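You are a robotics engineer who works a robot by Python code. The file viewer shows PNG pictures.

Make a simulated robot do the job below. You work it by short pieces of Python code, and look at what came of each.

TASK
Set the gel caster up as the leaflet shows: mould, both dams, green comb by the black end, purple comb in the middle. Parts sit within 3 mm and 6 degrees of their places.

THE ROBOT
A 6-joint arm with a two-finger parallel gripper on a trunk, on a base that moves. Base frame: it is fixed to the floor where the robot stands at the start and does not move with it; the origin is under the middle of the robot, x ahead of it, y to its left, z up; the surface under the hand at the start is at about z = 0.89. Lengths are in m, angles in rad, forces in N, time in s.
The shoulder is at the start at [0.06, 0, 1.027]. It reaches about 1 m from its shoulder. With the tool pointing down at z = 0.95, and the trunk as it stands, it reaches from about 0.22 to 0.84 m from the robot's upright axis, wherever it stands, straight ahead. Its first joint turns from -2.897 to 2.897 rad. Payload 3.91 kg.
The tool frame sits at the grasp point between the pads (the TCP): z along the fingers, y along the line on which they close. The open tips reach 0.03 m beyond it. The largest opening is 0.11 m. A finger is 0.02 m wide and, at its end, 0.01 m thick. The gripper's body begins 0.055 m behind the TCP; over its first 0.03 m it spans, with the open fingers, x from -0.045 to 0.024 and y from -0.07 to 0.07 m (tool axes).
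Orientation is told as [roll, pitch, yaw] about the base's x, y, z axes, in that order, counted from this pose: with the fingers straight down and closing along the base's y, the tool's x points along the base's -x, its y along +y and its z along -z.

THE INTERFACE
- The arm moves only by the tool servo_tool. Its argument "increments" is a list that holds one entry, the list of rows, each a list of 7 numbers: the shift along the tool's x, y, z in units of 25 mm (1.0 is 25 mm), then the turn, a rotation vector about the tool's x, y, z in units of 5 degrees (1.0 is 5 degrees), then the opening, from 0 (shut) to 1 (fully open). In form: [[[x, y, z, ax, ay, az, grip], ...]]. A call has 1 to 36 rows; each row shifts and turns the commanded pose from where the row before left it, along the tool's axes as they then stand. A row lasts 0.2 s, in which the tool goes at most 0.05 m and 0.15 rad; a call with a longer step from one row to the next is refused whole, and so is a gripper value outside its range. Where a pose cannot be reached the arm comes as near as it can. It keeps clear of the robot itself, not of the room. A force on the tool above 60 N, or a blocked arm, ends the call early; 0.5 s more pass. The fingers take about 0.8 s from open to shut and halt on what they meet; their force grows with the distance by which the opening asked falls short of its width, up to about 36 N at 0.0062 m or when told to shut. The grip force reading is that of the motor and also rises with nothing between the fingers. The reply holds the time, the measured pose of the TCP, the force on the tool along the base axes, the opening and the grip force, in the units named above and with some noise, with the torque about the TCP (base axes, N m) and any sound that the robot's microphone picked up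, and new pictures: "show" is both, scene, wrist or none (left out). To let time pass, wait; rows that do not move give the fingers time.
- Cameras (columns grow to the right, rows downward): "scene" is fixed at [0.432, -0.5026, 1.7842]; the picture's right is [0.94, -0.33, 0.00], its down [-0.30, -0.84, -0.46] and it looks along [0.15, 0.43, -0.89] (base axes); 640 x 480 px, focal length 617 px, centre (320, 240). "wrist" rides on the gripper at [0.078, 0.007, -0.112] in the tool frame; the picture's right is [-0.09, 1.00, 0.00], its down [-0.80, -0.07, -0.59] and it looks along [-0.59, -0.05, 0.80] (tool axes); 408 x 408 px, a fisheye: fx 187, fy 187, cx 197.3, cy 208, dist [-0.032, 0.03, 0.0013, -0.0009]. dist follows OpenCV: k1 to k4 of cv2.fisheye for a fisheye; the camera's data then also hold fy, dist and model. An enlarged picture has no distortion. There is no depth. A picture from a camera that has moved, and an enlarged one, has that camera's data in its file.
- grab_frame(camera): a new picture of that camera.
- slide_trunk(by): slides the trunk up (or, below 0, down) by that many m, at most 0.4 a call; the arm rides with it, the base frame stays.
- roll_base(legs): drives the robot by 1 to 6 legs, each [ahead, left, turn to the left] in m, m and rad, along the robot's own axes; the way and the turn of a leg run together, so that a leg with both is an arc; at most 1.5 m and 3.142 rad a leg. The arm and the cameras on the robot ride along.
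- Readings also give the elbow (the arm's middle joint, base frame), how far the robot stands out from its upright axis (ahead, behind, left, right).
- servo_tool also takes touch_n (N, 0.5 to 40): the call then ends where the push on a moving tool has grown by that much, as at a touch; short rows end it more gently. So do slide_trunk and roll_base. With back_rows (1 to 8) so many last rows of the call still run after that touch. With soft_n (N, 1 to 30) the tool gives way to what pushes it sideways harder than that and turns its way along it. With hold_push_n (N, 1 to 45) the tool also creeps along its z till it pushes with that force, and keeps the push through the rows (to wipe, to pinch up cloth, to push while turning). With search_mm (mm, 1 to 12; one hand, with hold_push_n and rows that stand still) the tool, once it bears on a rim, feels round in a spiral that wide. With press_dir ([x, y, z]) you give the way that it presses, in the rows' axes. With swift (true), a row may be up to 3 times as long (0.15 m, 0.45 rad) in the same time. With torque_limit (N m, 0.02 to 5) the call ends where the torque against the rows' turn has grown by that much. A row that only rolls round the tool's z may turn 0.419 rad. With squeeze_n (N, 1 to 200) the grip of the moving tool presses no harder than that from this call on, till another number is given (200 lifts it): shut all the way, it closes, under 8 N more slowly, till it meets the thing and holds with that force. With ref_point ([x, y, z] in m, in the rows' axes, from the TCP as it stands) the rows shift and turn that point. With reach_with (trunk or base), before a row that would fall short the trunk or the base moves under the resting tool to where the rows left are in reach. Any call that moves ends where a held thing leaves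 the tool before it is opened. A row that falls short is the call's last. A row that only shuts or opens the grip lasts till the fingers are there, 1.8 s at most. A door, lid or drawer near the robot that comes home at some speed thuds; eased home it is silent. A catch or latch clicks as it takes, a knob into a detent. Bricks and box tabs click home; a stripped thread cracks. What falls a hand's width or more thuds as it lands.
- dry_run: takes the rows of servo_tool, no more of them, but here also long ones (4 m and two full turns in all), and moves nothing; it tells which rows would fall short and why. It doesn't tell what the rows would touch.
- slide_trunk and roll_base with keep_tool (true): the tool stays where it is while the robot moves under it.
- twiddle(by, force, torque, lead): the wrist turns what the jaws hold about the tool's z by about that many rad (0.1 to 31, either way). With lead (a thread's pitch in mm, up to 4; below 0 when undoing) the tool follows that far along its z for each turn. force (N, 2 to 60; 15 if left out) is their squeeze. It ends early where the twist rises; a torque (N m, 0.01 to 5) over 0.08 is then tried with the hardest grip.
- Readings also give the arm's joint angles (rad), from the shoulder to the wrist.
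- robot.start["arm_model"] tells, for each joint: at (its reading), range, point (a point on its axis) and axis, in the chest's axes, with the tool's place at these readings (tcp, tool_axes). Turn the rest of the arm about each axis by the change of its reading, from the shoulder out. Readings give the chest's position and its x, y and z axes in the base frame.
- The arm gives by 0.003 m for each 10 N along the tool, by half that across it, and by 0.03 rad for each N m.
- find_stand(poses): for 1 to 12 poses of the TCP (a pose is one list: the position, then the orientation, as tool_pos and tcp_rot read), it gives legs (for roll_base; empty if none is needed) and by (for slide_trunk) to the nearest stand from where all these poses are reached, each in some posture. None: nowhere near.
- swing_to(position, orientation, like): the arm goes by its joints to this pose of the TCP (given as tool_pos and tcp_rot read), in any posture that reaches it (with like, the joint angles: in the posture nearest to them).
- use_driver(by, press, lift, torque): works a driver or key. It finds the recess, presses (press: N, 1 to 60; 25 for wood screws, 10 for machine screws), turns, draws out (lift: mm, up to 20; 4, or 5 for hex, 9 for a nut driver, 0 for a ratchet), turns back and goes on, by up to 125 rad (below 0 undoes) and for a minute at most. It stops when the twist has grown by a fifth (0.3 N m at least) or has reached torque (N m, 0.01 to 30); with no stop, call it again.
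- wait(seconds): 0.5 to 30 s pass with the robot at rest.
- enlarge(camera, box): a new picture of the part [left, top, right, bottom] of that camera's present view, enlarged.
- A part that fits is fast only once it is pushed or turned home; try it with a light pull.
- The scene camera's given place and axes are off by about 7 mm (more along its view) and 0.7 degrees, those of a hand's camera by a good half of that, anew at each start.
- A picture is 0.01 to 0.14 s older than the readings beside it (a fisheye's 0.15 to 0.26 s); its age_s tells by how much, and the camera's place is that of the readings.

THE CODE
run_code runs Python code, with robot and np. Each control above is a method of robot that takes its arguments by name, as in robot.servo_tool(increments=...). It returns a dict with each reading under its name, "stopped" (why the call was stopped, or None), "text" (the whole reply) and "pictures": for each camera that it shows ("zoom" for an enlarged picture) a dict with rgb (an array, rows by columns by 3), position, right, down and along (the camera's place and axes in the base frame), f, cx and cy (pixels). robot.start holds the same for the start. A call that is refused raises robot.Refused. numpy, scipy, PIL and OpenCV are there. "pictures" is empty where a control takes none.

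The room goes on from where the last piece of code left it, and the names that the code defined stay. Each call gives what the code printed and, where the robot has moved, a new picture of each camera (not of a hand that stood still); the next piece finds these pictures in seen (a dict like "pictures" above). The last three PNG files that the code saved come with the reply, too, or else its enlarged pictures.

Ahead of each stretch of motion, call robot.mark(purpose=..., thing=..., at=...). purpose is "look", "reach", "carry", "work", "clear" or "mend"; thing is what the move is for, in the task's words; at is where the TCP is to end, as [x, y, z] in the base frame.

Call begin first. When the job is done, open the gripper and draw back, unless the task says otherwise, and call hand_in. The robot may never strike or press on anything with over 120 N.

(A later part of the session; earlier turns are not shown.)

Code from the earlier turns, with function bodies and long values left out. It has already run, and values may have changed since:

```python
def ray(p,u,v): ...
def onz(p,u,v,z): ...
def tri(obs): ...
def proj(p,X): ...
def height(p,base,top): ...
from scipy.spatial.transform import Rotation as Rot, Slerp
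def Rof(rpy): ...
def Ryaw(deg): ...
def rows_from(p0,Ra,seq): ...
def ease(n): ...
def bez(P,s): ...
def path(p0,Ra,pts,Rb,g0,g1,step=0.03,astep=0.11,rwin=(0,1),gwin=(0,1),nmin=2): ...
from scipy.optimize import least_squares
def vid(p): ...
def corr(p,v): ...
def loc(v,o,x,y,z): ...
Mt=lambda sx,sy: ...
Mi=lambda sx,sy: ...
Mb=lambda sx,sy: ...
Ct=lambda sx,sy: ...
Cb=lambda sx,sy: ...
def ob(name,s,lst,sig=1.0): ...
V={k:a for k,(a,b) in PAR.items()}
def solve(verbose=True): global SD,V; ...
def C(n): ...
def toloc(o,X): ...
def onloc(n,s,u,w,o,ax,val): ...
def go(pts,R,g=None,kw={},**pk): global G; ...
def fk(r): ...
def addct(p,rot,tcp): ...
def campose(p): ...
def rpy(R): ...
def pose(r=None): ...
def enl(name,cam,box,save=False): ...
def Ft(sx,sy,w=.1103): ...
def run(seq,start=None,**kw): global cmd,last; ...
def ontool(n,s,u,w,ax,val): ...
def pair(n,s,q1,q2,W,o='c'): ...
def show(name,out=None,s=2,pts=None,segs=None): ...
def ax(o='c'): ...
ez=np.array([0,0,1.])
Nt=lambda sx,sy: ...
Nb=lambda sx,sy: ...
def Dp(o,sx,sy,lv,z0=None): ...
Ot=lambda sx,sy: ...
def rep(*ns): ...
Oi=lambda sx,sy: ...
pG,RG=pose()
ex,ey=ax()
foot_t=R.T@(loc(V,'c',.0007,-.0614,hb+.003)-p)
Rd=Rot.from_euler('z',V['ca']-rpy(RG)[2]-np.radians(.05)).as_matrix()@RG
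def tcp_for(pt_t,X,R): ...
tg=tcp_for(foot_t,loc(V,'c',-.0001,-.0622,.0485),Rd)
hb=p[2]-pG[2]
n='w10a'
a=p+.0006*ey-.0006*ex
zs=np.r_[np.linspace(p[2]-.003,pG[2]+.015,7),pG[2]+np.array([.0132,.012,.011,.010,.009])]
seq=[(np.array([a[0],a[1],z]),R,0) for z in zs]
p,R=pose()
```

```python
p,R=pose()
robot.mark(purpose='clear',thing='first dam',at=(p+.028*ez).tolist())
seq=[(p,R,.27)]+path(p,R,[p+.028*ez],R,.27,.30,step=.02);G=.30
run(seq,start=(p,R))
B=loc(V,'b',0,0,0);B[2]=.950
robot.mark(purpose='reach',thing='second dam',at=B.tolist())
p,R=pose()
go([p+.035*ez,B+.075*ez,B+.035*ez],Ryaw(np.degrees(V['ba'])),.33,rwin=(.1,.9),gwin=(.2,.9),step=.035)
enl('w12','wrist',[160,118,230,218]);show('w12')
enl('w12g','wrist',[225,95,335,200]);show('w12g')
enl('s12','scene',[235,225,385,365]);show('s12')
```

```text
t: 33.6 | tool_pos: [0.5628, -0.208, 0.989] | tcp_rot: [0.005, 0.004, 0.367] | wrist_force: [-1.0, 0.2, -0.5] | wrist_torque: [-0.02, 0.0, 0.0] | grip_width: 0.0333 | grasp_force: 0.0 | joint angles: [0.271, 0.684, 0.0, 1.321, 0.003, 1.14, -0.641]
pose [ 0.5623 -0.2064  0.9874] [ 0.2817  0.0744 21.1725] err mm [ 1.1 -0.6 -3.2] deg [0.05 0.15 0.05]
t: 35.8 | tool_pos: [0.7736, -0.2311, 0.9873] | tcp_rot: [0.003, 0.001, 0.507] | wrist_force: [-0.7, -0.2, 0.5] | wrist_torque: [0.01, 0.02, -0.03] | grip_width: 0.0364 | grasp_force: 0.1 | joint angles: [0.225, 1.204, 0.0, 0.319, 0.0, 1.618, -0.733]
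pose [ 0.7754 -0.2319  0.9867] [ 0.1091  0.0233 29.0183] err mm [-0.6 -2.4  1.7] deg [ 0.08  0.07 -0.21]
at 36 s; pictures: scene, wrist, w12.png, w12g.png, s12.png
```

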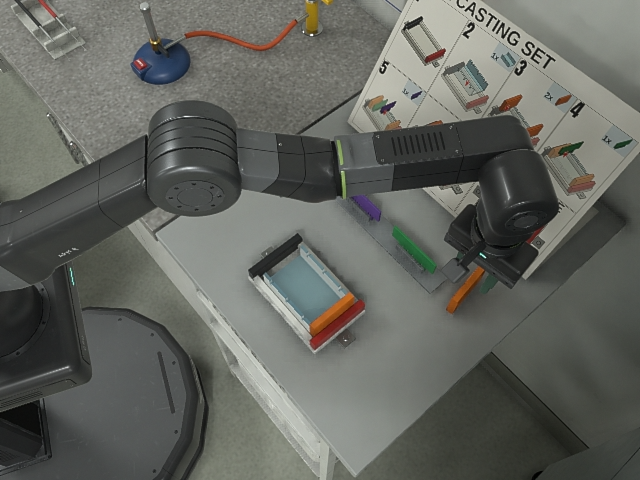

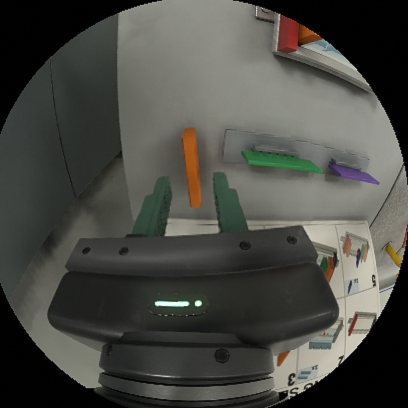

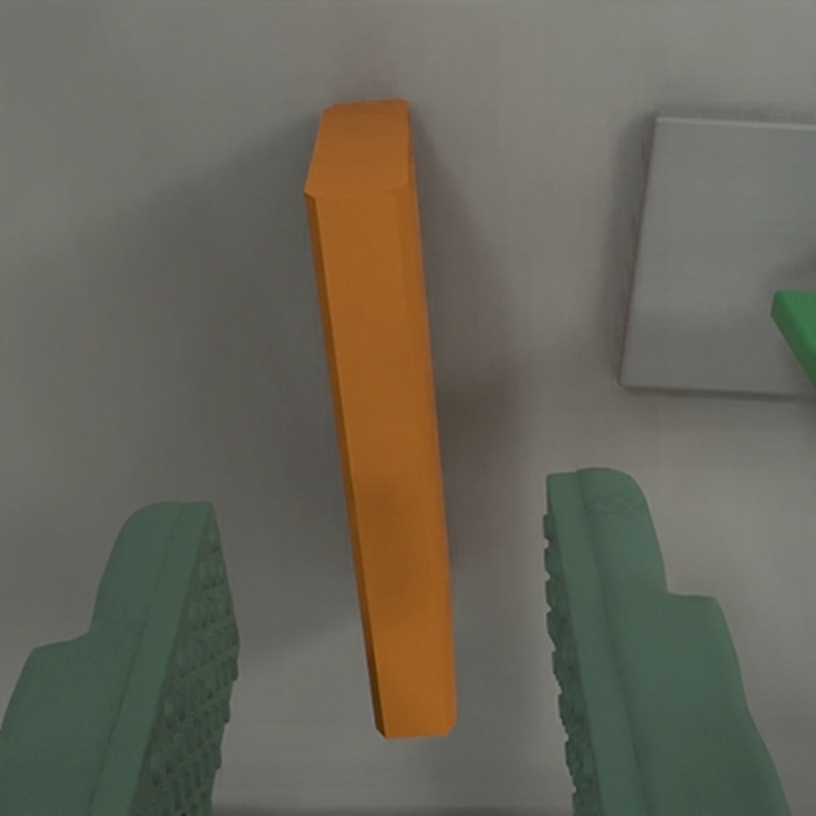

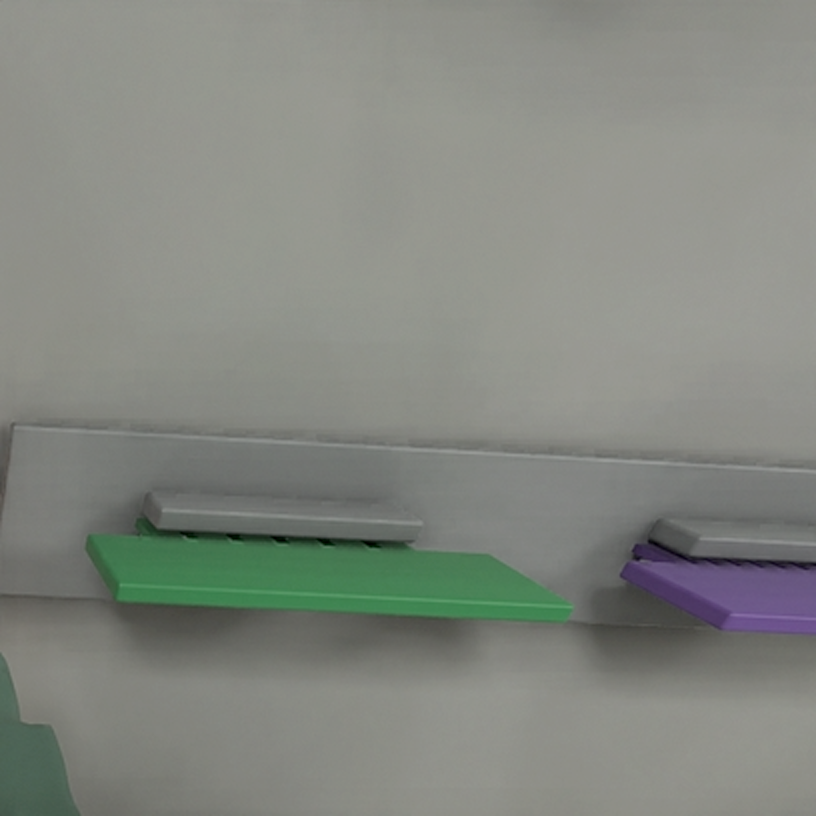

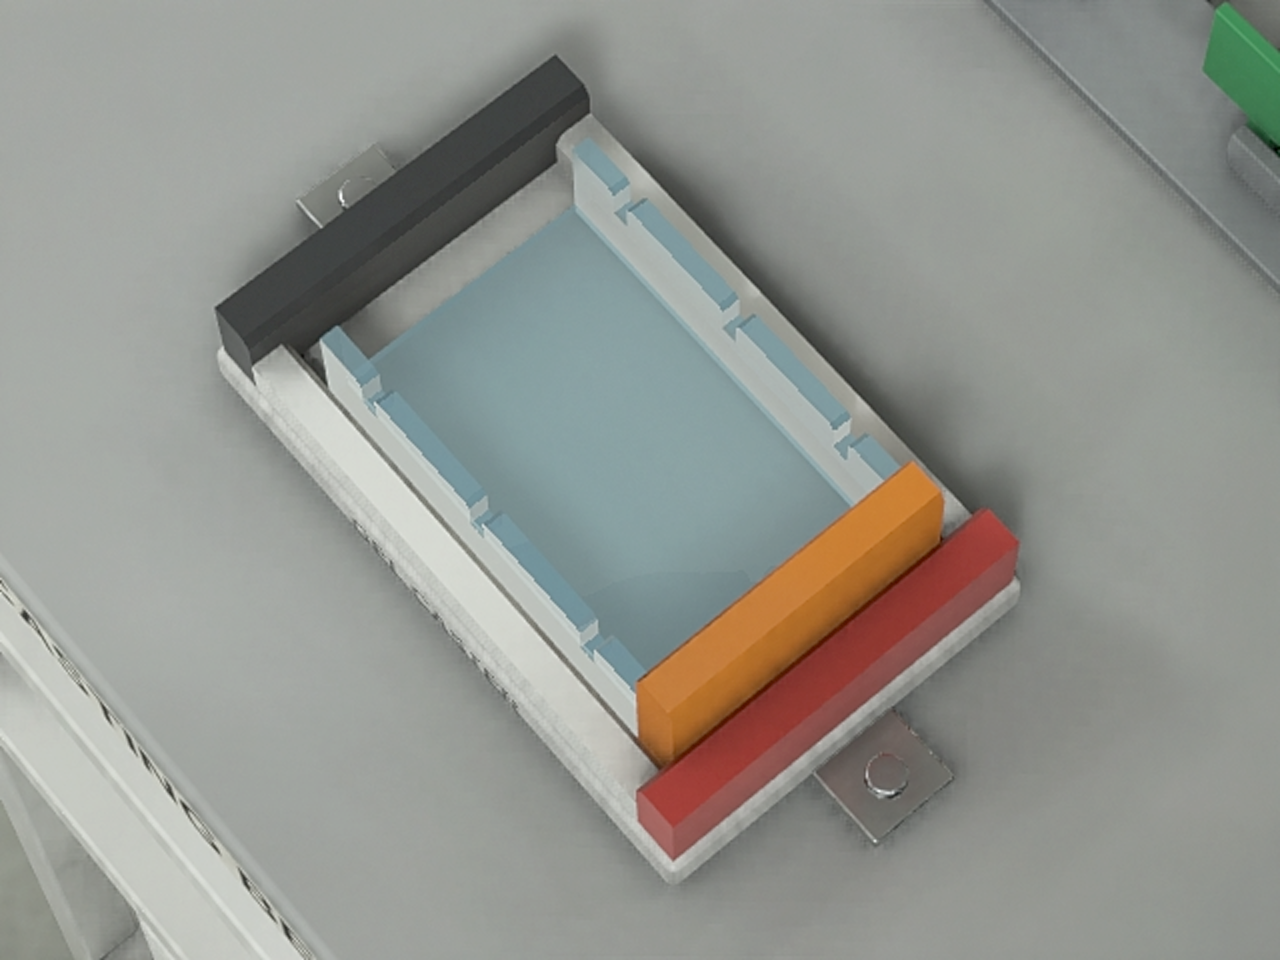

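```python
enl('s12a','scene',[243,230,333,297])
pts=[(314,197),(396,191),(384,739),(447,735)]
Q=np.array([onz(C('w12'),u/2,w/2,V['T']+V['dH']) for u,w in pts])
d=(Q[2]+Q[3]-Q[0]-Q[1])/2;yawb=np.degrees(np.arctan2(d[1],d[0]))
print(Q.mean(0),loc(V,'b',0,0,V['dH']),np.degrees(V['ba']),yawb,np.linalg.norm(d))
st=pose();Rb_=Ryaw((yawb+np.degrees(V['ba']))/2);tg=Q.mean(0)*.6+loc(V,'b',0,0,0)*.4;tg[2]=.950
seq=path(*st,[tg],Rb_,G,.24,step=0.015)+[(tg,Rb_,0.0)]
t=robot.dry_run(increments=[rows_from(*st,seq)])['text'];print(t)
if 'every row' in t and np.linalg.norm(Q.mean(0)-loc(V,'b',0,0,V['dH']))<.005:
    G=0.0;run(seq,start=st,squeeze_n=18)
    enl('w13','wrist',[150,118,246,232]);show('w13');show('s12a')
```

```text
[ 0.7772 -0.2314  0.9358] [ 0.776  -0.2295  0.9358] 29.226829734539542 28.960120137320477 0.0760761360194764
every row is in reach
t: 38.9 | tool_pos: [0.7768, -0.2301, 0.9489] | tcp_rot: [0.005, -0.001, 0.507] | wrist_force: [0.1, -0.3, 0.3] | wrist_torque: [0.02, -0.03, -0.02] | grip_width: 0.0111 | grasp_force: 17.1 | joint angles: [0.223, 1.234, 0.0, 0.363, 0.002, 1.543, -0.731]
pose [ 0.7772 -0.2287  0.9494] [ 0.1289  0.0117 29.0426] err mm [ 0.4  1.9 -0.6] deg [ 0.11  0.07 -0.05]
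at 39 s; pictures: scene, wrist, w13.png, s12a.png
```

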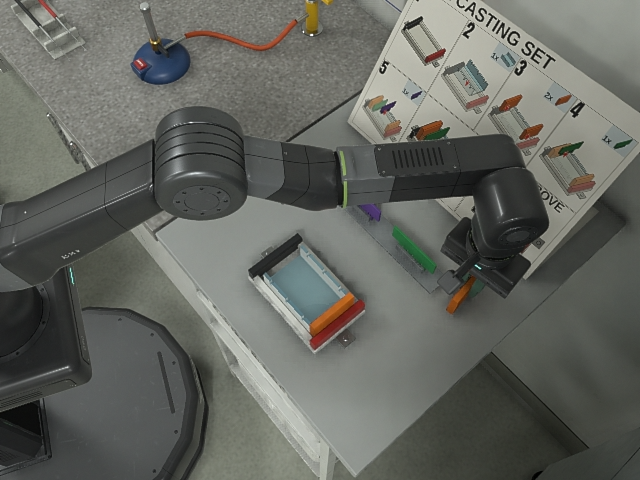

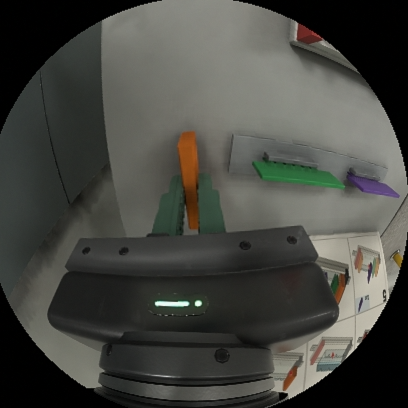

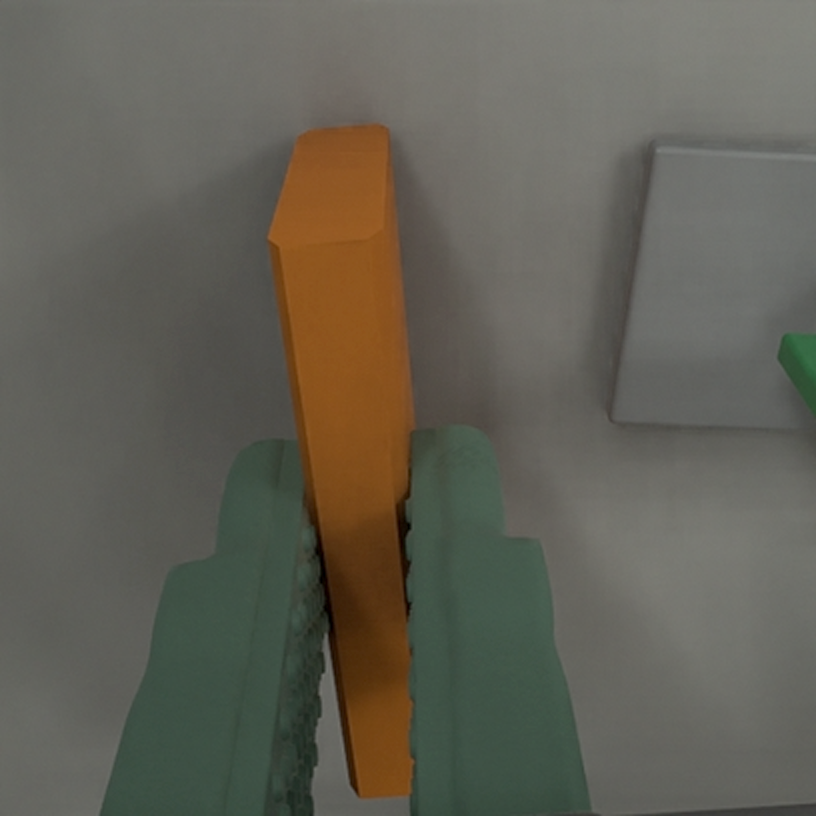

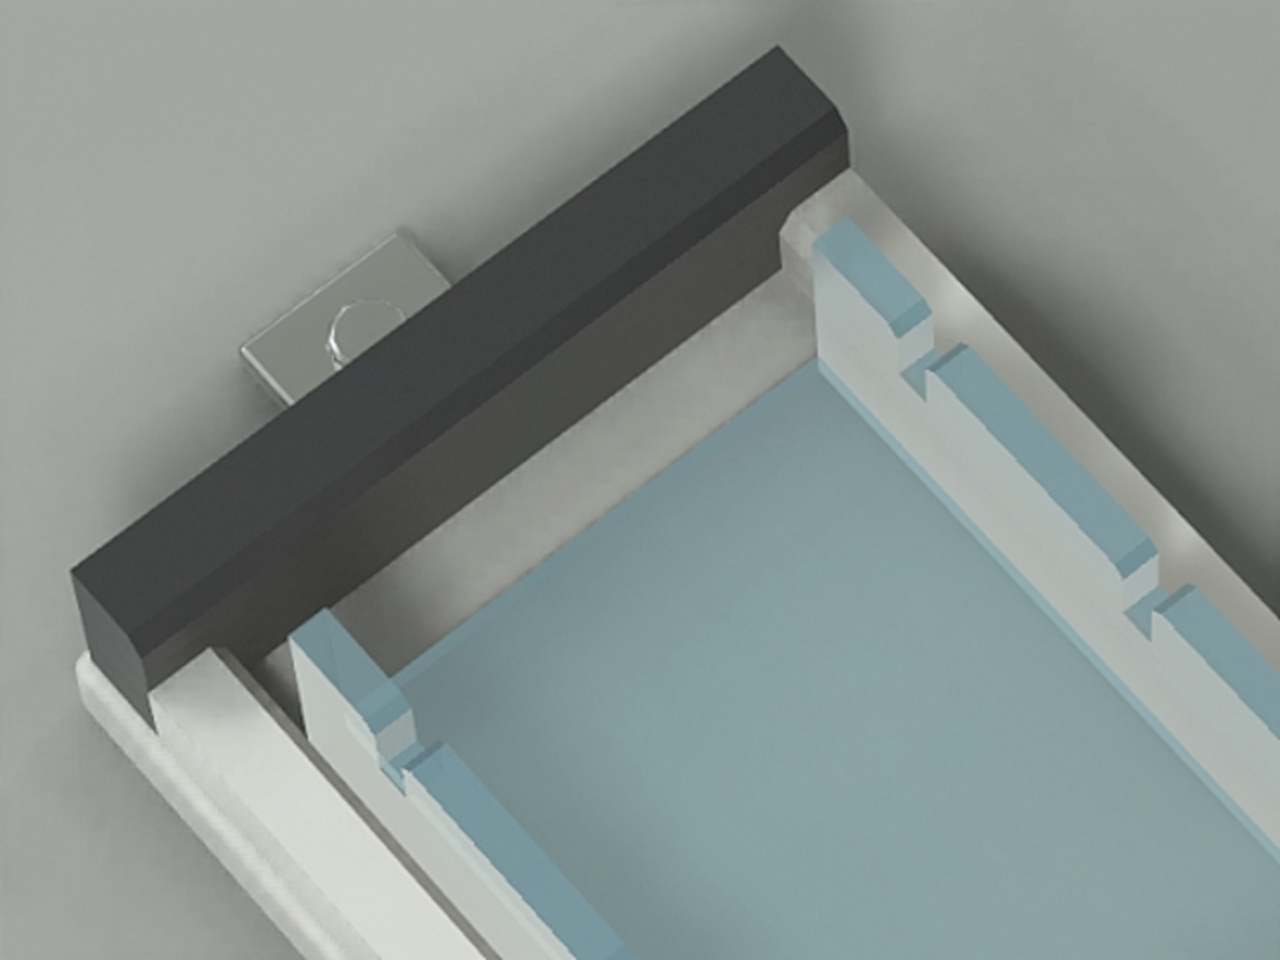

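```python
pG,RG=pose();zt=pG[2]-V['T']-V['dH']
tt=[ontool('w13',2,*q,2,zt) for q in [(280,247),(369,239),(358,799)]];print(tt,[ontool('w13',2,*q,2,zt+V['dH']-.003) for q in [(298,137),(389,129)]])
xo=(tt[0][0]+tt[2][0])/2000
Rd=Rot.from_euler('z',V['ca']-rpy(RG)[2]).as_matrix()@RG
seat=loc(V,'c',0,.0613,0)-Rd@np.array([xo,-.0005,0]);seat[2]=pG[2]+.012
robot.mark(purpose='carry',thing='second dam',at=seat.tolist())
ctrl=[pG+.105*ez,pG+.105*ez,seat+.085*ez,seat+.085*ez,seat+.037*ez]
for q,_,_ in path(pG,RG,ctrl,Rd,0,0,step=.035): print(q,round(q[2]-pG[2],3))
go(ctrl,Rd,rwin=(.2,.85),step=.035)
enl('w14a','wrist',[160,100,226,166]);show('w14a')
enl('w14','wrist',[140,108,256,232]);show('w14')
enl('s14','scene',[235,225,335,305]);show('s14')
```

```text
[array([39.5594, -4.9098, 13.5793]), array([39.5678,  4.2528, 13.5793]), array([-37.7504,  -5.2311,  13.5793])] [array([39.7593, -5.857 , 58.1489]), array([39.7013,  6.1952, 58.1489])]
[ 0.7771 -0.2287  0.9613] 0.012
[ 0.7766 -0.2284  0.979 ] 0.03
[ 0.7728 -0.2264  1.001 ] 0.052
[ 0.7595 -0.2192  1.0222] 0.073
[ 0.7362 -0.2068  1.035 ] 0.086
[ 0.7089 -0.1921  1.0414] 0.092
[ 0.68   -0.1766  1.0445] 0.095
[ 0.6505 -0.1608  1.0456] 0.096
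[ 0.6215 -0.1452  1.0452] 0.096
[ 0.5936 -0.1303  1.0435] 0.094
[ 0.5678 -0.1164  1.0404] 0.091
[ 0.5449 -0.1042  1.0352] 0.086
[ 0.5272 -0.0946  1.0257] 0.076
[ 0.5203 -0.091   1.0103] 0.061
[ 0.5199 -0.0907  0.9984] 0.049
t: 43.0 | tool_pos: [0.5191, -0.0916, 0.9969] | tcp_rot: [-0.002, 0.002, 0.371] | wrist_force: [0.2, 0.2, -0.2] | wrist_torque: [0.01, 0.02, 0.01] | grip_width: 0.0111 | grasp_force: 17.0 | joint angles: [0.059, 0.529, 0.0, 1.553, -0.002, 1.061, -0.431]
pose [ 0.5193 -0.0934  0.9975] [ 0.0846  0.1558 21.361 ] err mm [-0.6 -2.7 -0.9] deg [-0.09  0.12  0.14]
at 43 s; pictures: scene, wrist, w14a.png, w14.png, s14.png
```

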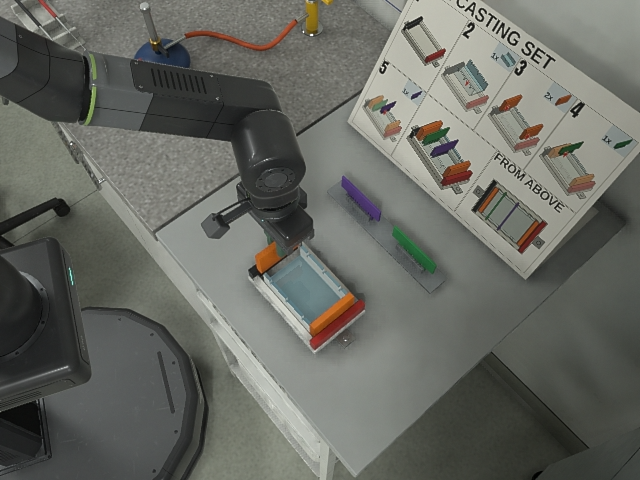

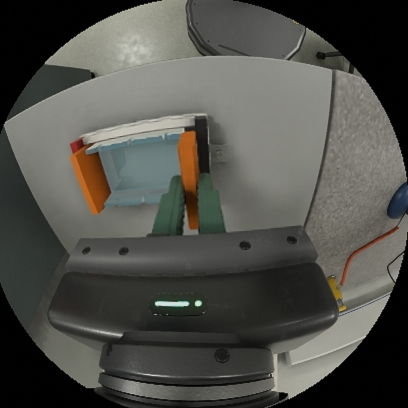

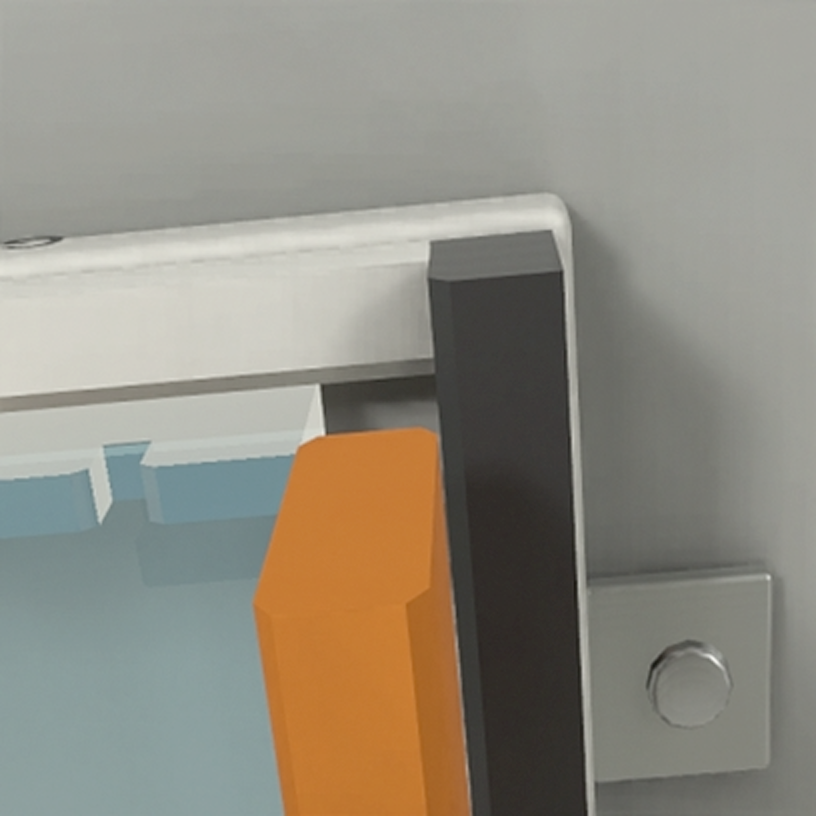

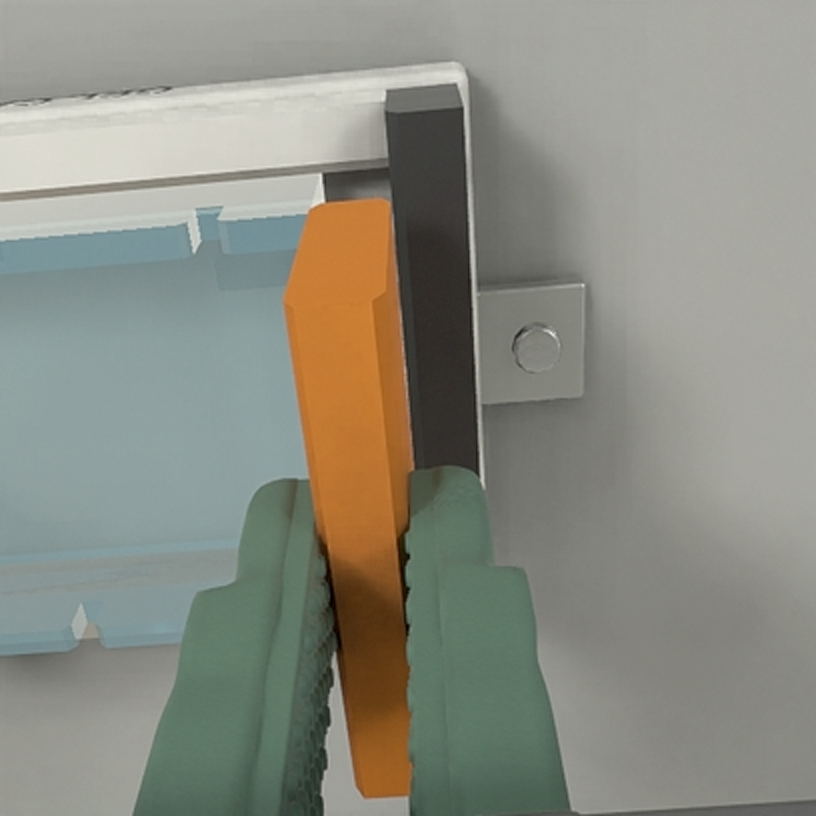

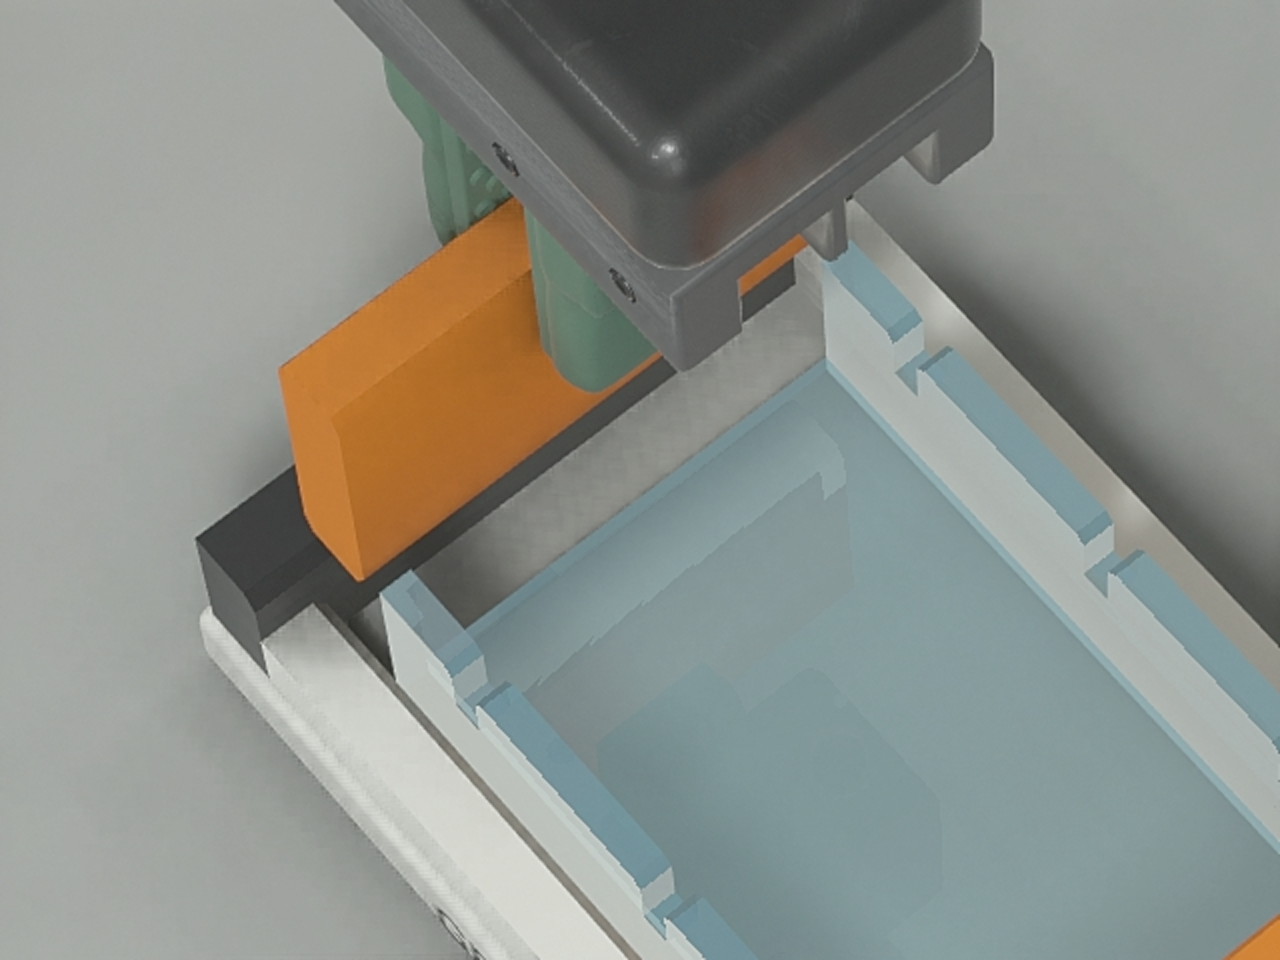

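```python
p,R=pose();hb=p[2]-pG[2];n='w14a';print(hb)
print('wall inner',onloc(n,2,431,241,'c',2,V['cF']),onloc(n,2,428,277,'c',2,V['cH']-.003),onloc(n,2,472,815,'c',2,V['cH']-.003),'outer',onloc(n,2,562,270,'c',2,V['cH']),onloc('w14',2,479,471,'c',2,V['cH']))
print('mould end',onloc(n,2,301,447,'c',2,V['cF']+V['mH']),onloc(n,2,318,385,'c',0,-.0385))
print('dam foot',onloc(n,2,298,447,'c',2,hb+.003),onloc(n,2,438,434,'c',2,hb+.003))
print('dam top',onloc(n,2,254,604,'c',2,hb+.045),onloc(n,2,430,587,'c',2,hb+.045),onloc('w14',2,355,789,'c',2,hb+.045))
print('scene',onloc('s14',2,285,367,'c',2,hb+.048),onloc('s14',2,334,412,'c',2,hb+.048),onloc('s14',2,361,581,'c',2,hb+.003),onloc('s14',2,380,591,'c',2,.044))
print('tcp',toloc('c',p)*1000)
```

```text
0.048110030978558815
wall inner [-49.9688  65.798   12.05  ] [-49.9455  65.6135  32.6597] [ 2.3022 65.4853 32.6597] outer [-49.9527  77.6818  35.6597] [11.449  77.6083 35.6597]
mould end [-38.9758  53.1749  43.9848] [-38.5     53.1568  16.2565]
dam foot [-40.6075  53.5714  51.11  ] [-40.6296  65.7128  51.11  ]
dam top [-40.3173  53.1465  93.11  ] [-40.4264  65.2088  93.11  ] [37.007 53.06  93.11 ]
scene [-40.2565  65.0395  96.11  ] [-39.465  56.379  96.11 ] [-40.9912  55.0409  51.11  ] [-38.4559  55.2898  44.    ]
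tcp [ -0.6583  59.5095 109.259 ]
at 43 s; pictures: none, as the robot has not moved
```

```python
p,R=pose();a=p+.0021*ex-.0001*ey
zs=np.r_[p[2]-.001,np.linspace(p[2]-.004,pG[2]+.016,8),pG[2]+np.array([.0137,.012,.011,.010,.009])]
seq=[(np.array([a[0],a[1],z]),R,0) for z in zs]
run(seq,start=(p,R),touch_n=6)
p,R=pose();print('foot height',(p[2]-pG[2])*1000)
enl('w15a','wrist',[155,102,229,176]);show('w15a')
enl('s15','scene',[235,225,335,305]);show('s15')
```

```text
t: 46.6 | tool_pos: [0.5217, -0.0896, 0.961] | tcp_rot: [-0.002, 0.002, 0.371] | wrist_force: [-1.3, -0.1, 0.2] | wrist_torque: [-0.03, 0.01, -0.02] | grip_width: 0.0111 | grasp_force: 16.9 | joint angles: [0.056, 0.586, 0.0, 1.587, -0.002, 0.97, -0.428] | stopped in row 14: the force on the tool changed by as much as was asked; the commanded pose now lies on the row's line, as far along as the tool got
pose [ 0.521  -0.0911  0.9605] [ 0.0581  0.1974 21.4102] err mm [-0.3  1.7  2.2] deg [-0.04  0.03  0.05]
foot height 11.15690983736517
at 47 s; pictures: scene, wrist, w15a.png, s15.png
```

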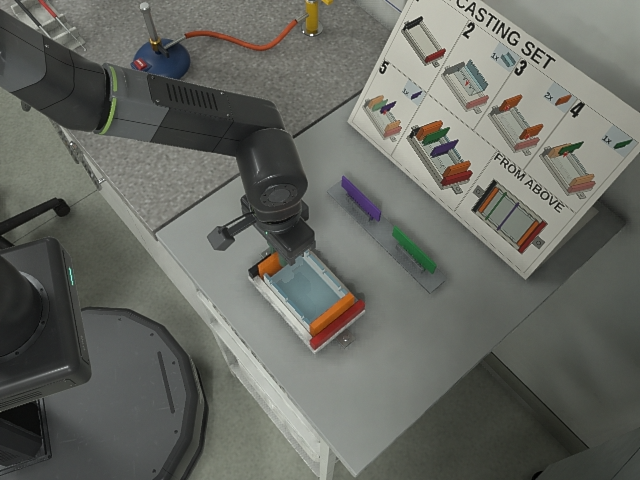

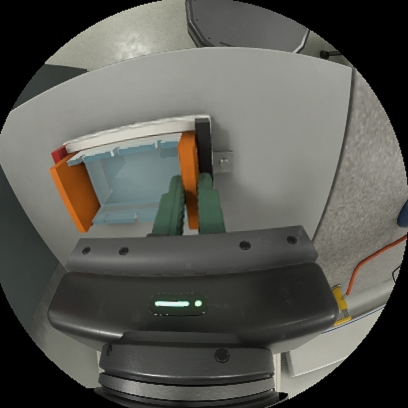

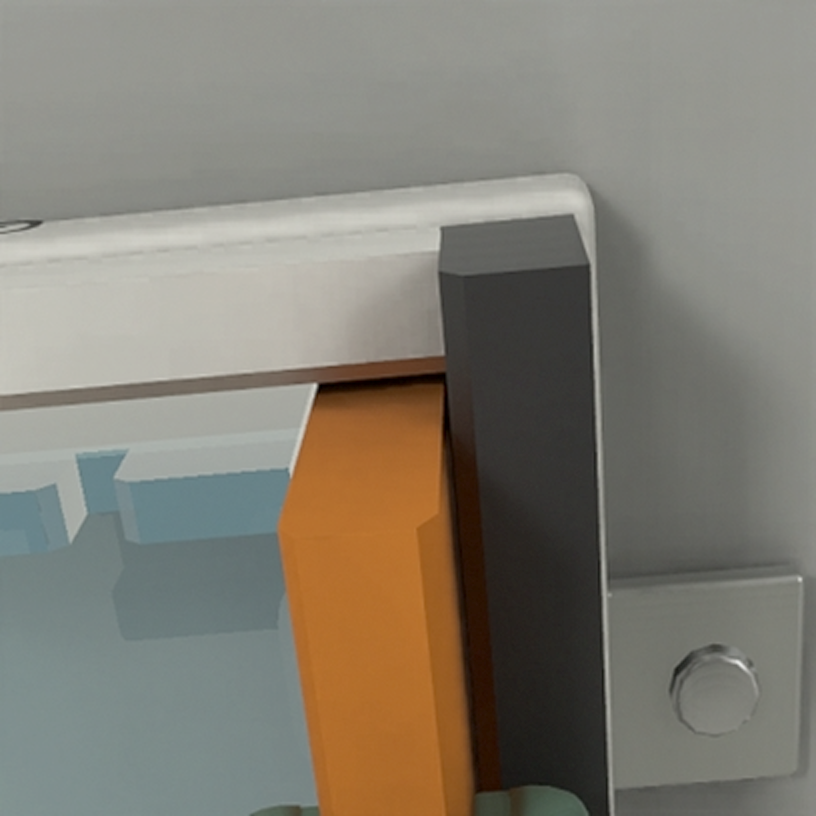

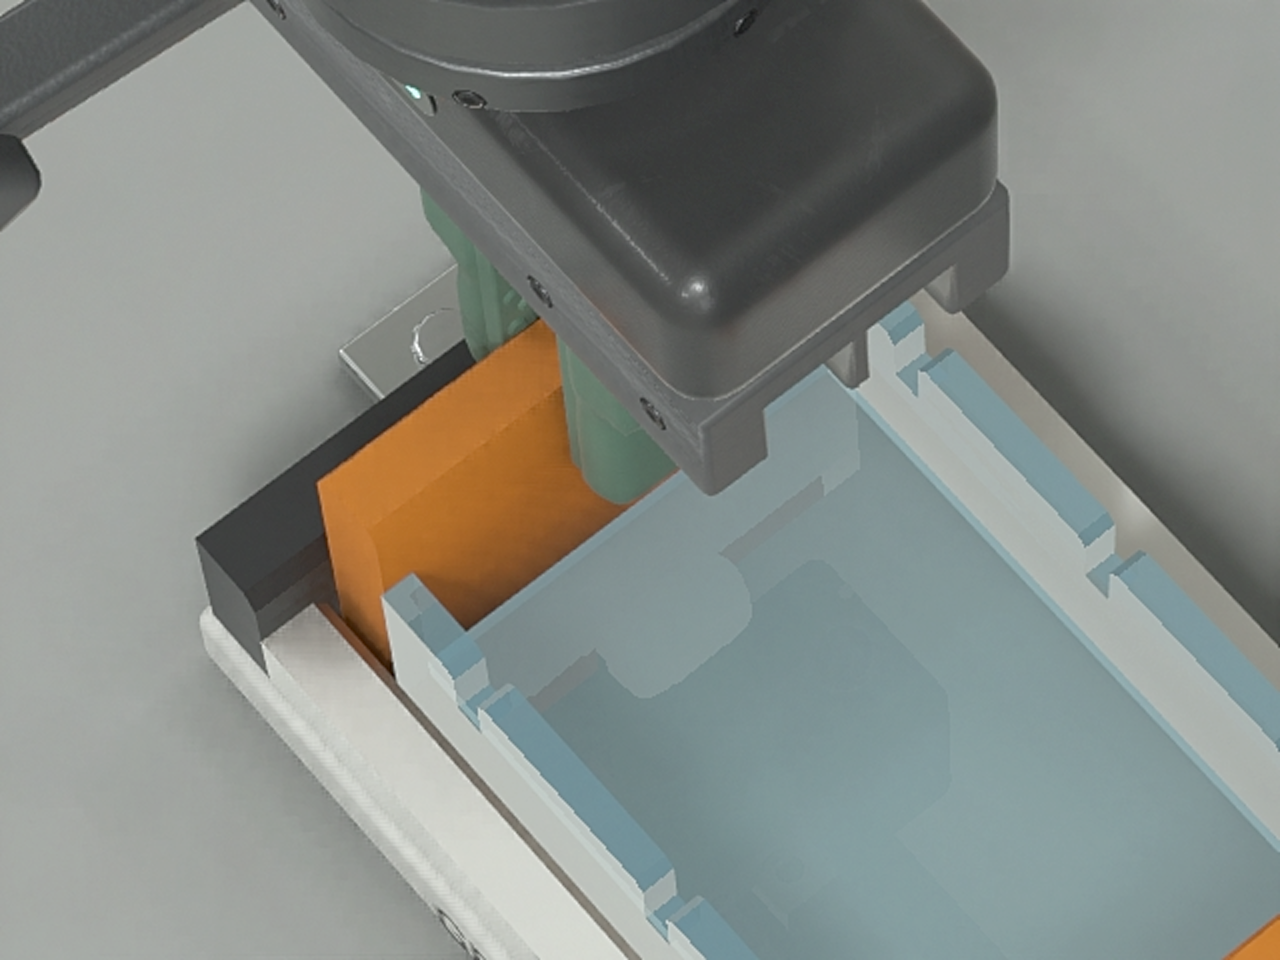

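```python
def kp(v,o,sx,sy,lv):
    z=[v['kB'],v['kH']][lv]
    return loc(v,o,sx*v['kL']/2,sy*v['kT']/2+v[o+'l']*(z-v['kH']),z)
KO=[('cD',1,'g',[((-1,-1,1),(152,52)),((1,-1,1),(487,367)),((-1,1,1),(164,43)),((1,1,1),(496,360)),((-1,-1,0),(136,122)),((1,-1,0),(459,435))]),
('cC',1,'p',[((-1,-1,1),(137,66)),((1,-1,1),(441,357)),((-1,1,1),(148,59)),((1,1,1),(451,349)),((-1,-1,0),(131,144)),((1,-1,0),(427,431))]),
('w12g',2,'g',[((1,-1,1),(120,586)),((1,1,1),(117,602)),((-1,-1,1),(573,605)),((-1,1,1),(568,621)),((1,-1,0),(88,535)),((-1,-1,0),(489,554))]),
('w4c',2,'p',[((-1,-1,1),(558,381)),((-1,1,1),(575,379)),((1,-1,1),(343,788)),((1,1,1),(353,786)),((-1,-1,0),(427,426)),((1,-1,0),(279,766))])]
K0=dict(kL=.09,kT=.004,kH=.046,kB=.02,gx=.72,gy=-.145,ga=-1.2,gl=0,px=.675,py=-.03,pa=-1.18,pl=0)
def kres(x):
    v=dict(V);v.update(zip(K0,x));e=x[len(K0):].reshape(2,3);out=[]
    for n,s,o,l in KO:
        d=e[0] if n=='w12g' else e[1] if n=='w4c' else 0
        for k,q in l: out+=list(proj(C(n),kp(v,o,*k)+d)[0]-np.array(q)/s)
    return np.r_[out,e.ravel()/.001]
s_=least_squares(kres,list(K0.values())+[0]*6,x_scale=.001)
K=dict(zip(K0,s_.x));print({k:round(float(a)*1000,1) for k,a in K.items()},s_.x[-6:]*1000,np.round(s_.fun,1))
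print(np.degrees([K['ga'],K['pa'],K['gl'],K['pl']]));V.update(K)
print('teeth',[onloc('cD',1,*q,'g',1,-.001) for q in [(391,412),(402,384),(188,173)]],[onloc('cC',1,*q,'p',1,-.001) for q in [(376,420),(179,192)]])
# finger profile from the open-hand picture
print([ontool('w2fr',2,*q,0,.0097) for q in [(240,239),(283,234),(360,255),(440,380),(470,398),(540,403),(630,550),(815,775)]])
enl('leaf5','scene',[405,118,470,167]);show('leaf5')
```

```text
{'kL': 91.7, 'kT': 2.9, 'kH': 48.2, 'kB': 18.6, 'gx': 723.4, 'gy': -143.9, 'ga': -1195.1, 'gl': 14.3, 'px': 678.3, 'py': -27.8, 'pa': -1198.1, 'pl': 11.3} [ 1.5471 -1.8327 -0.7311  0.2967 -1.392  -0.1723] [ 1.1 -0.6 -1.   1.8 -0.3 -0.1  0.7 -0.2 -0.2  0.6  0.2 -1.2  0.1  0.2 -0.1  0.5 -0.4 -0.4  0.5  0.3  0.1  0.2 -0.1 -0.5  0.2  0.8  0.1 -0.1  0.8
  0.5 -0.6 -0.7  0.5  0.2  0.  -0.9  1.2 -0.  -0.4  0.1  0.1 -0.3 -0.6  0.3 -0.6  0.1  0.  -1.   1.5 -1.8 -0.7  0.3 -1.4 -0.2]
[-68.4733 -68.6439   0.8189   0.6465]
teeth [array([29.8356, -1.    ,  1.1633]), array([30.0029, -1.    , 14.7807]), array([-31.2076,  -1.    ,  16.54  ])] [array([31.411, -1.   ,  2.558]), array([-31.3645,  -1.    ,  16.2584])]
[array([ 9.7   , 47.906 , 30.5297]), array([ 9.7   , 51.4529, 30.8039]), array([ 9.7   , 56.3181, 25.9259]), array([ 9.7   , 56.2452,  5.5346]), array([ 9.7   , 57.4433,  2.7711]), array([ 9.7   , 61.7491,  1.394 ]), array([  9.7   ,  60.8345, -16.5522]), array([  9.7   ,  62.0729, -37.637 ])]
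at 47 s; pictures: leaf5.png
```

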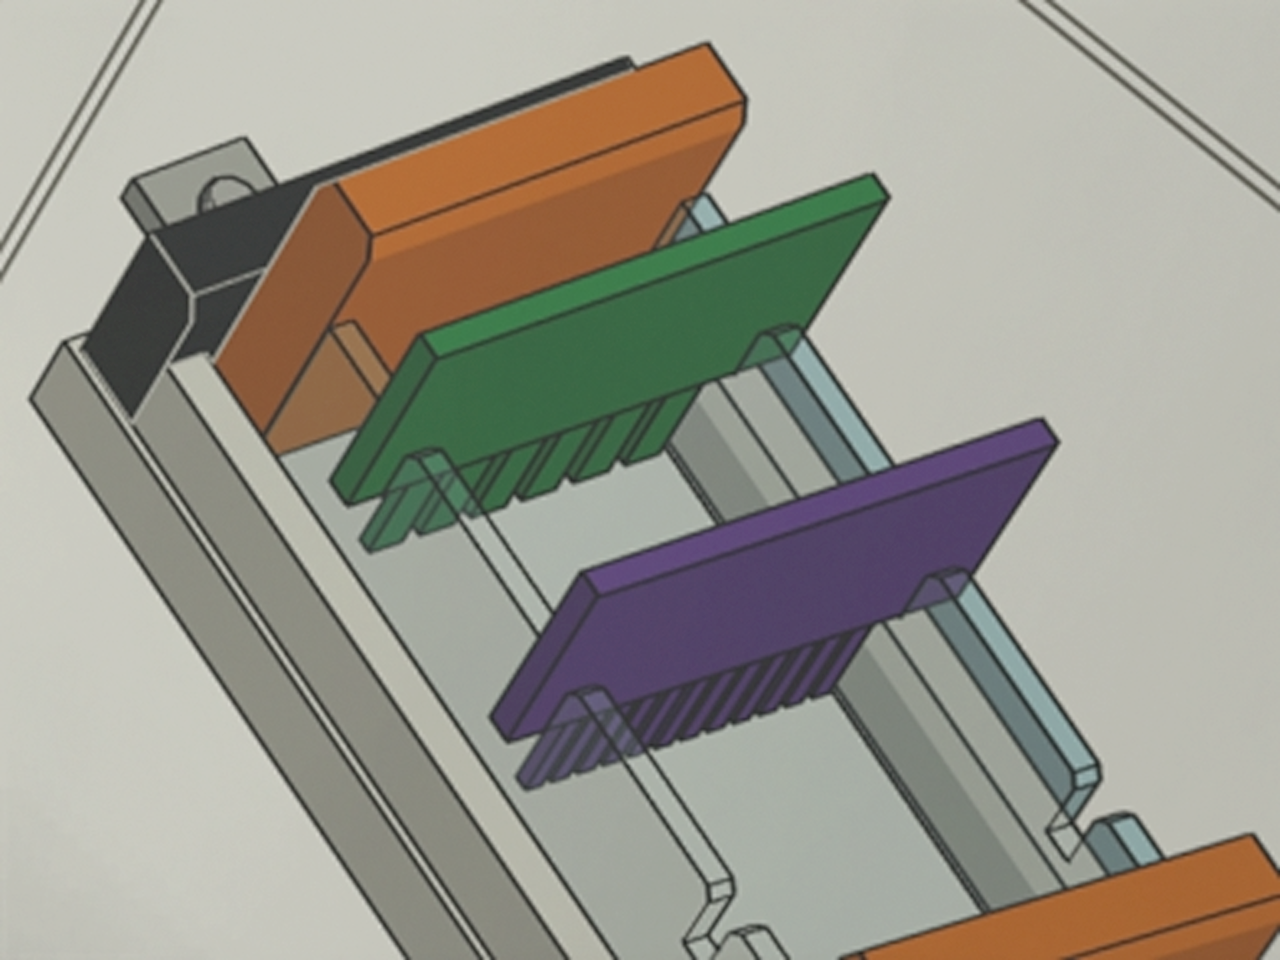

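```python
p,R=pose()
robot.mark(purpose='clear',thing='second dam',at=(p+.028*ez).tolist())
seq=[(p,R,.25)]+path(p,R,[p+.028*ez],R,.25,.25,step=.02);G=.25
run(seq,start=(p,R))
Gc=loc(V,'g',0,0,V['kH']+.03-.012)
robot.mark(purpose='reach',thing='green comb',at=Gc.tolist())
p,R=pose()
go([p+.04*ez,Gc+.075*ez,Gc+.028*ez],Ryaw(np.degrees(V['ga'])),rwin=(.06,.94),step=.035,astep=.14)
enl('w16','wrist',[160,110,230,228]);show('w16')
enl('w16a','wrist',[165,105,220,160]);show('w16a')
enl('s16','scene',[235,225,385,365]);show('s16')
```

```text
t: 48.0 | tool_pos: [0.5201, -0.0904, 0.989] | tcp_rot: [-0.003, 0.0, 0.371] | wrist_force: [0.1, 1.4, -0.2] | wrist_torque: [0.02, 0.03, 0.03] | grip_width: 0.0272 | grasp_force: 0.0 | joint angles: [0.054, 0.541, 0.0, 1.566, -0.003, 1.033, -0.426]
pose [ 0.5197 -0.0908  0.9881] [-0.0594 -0.051  21.4046] err mm [-1.3  0.3 -0.4] deg [-0.02 -0.27 -0.01]
t: 51.8 | tool_pos: [0.7255, -0.1449, 0.9822] | tcp_rot: [-0.001, 0.003, -1.193] | wrist_force: [-0.6, 0.4, -1.0] | wrist_torque: [-0.01, -0.03, 0.02] | grip_width: 0.0272 | grasp_force: 0.0 | joint angles: [0.119, 0.986, 0.0, 0.77, 0.002, 1.386, 1.075]
pose [ 0.7266 -0.1441  0.9821] [ -0.0336   0.278  -68.3449] err mm [ 3.2 -0.3 -0.3] deg [0.25 0.13 0.13]
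at 52 s; pictures: scene, wrist, w16.png, w16a.png, s16.png
```

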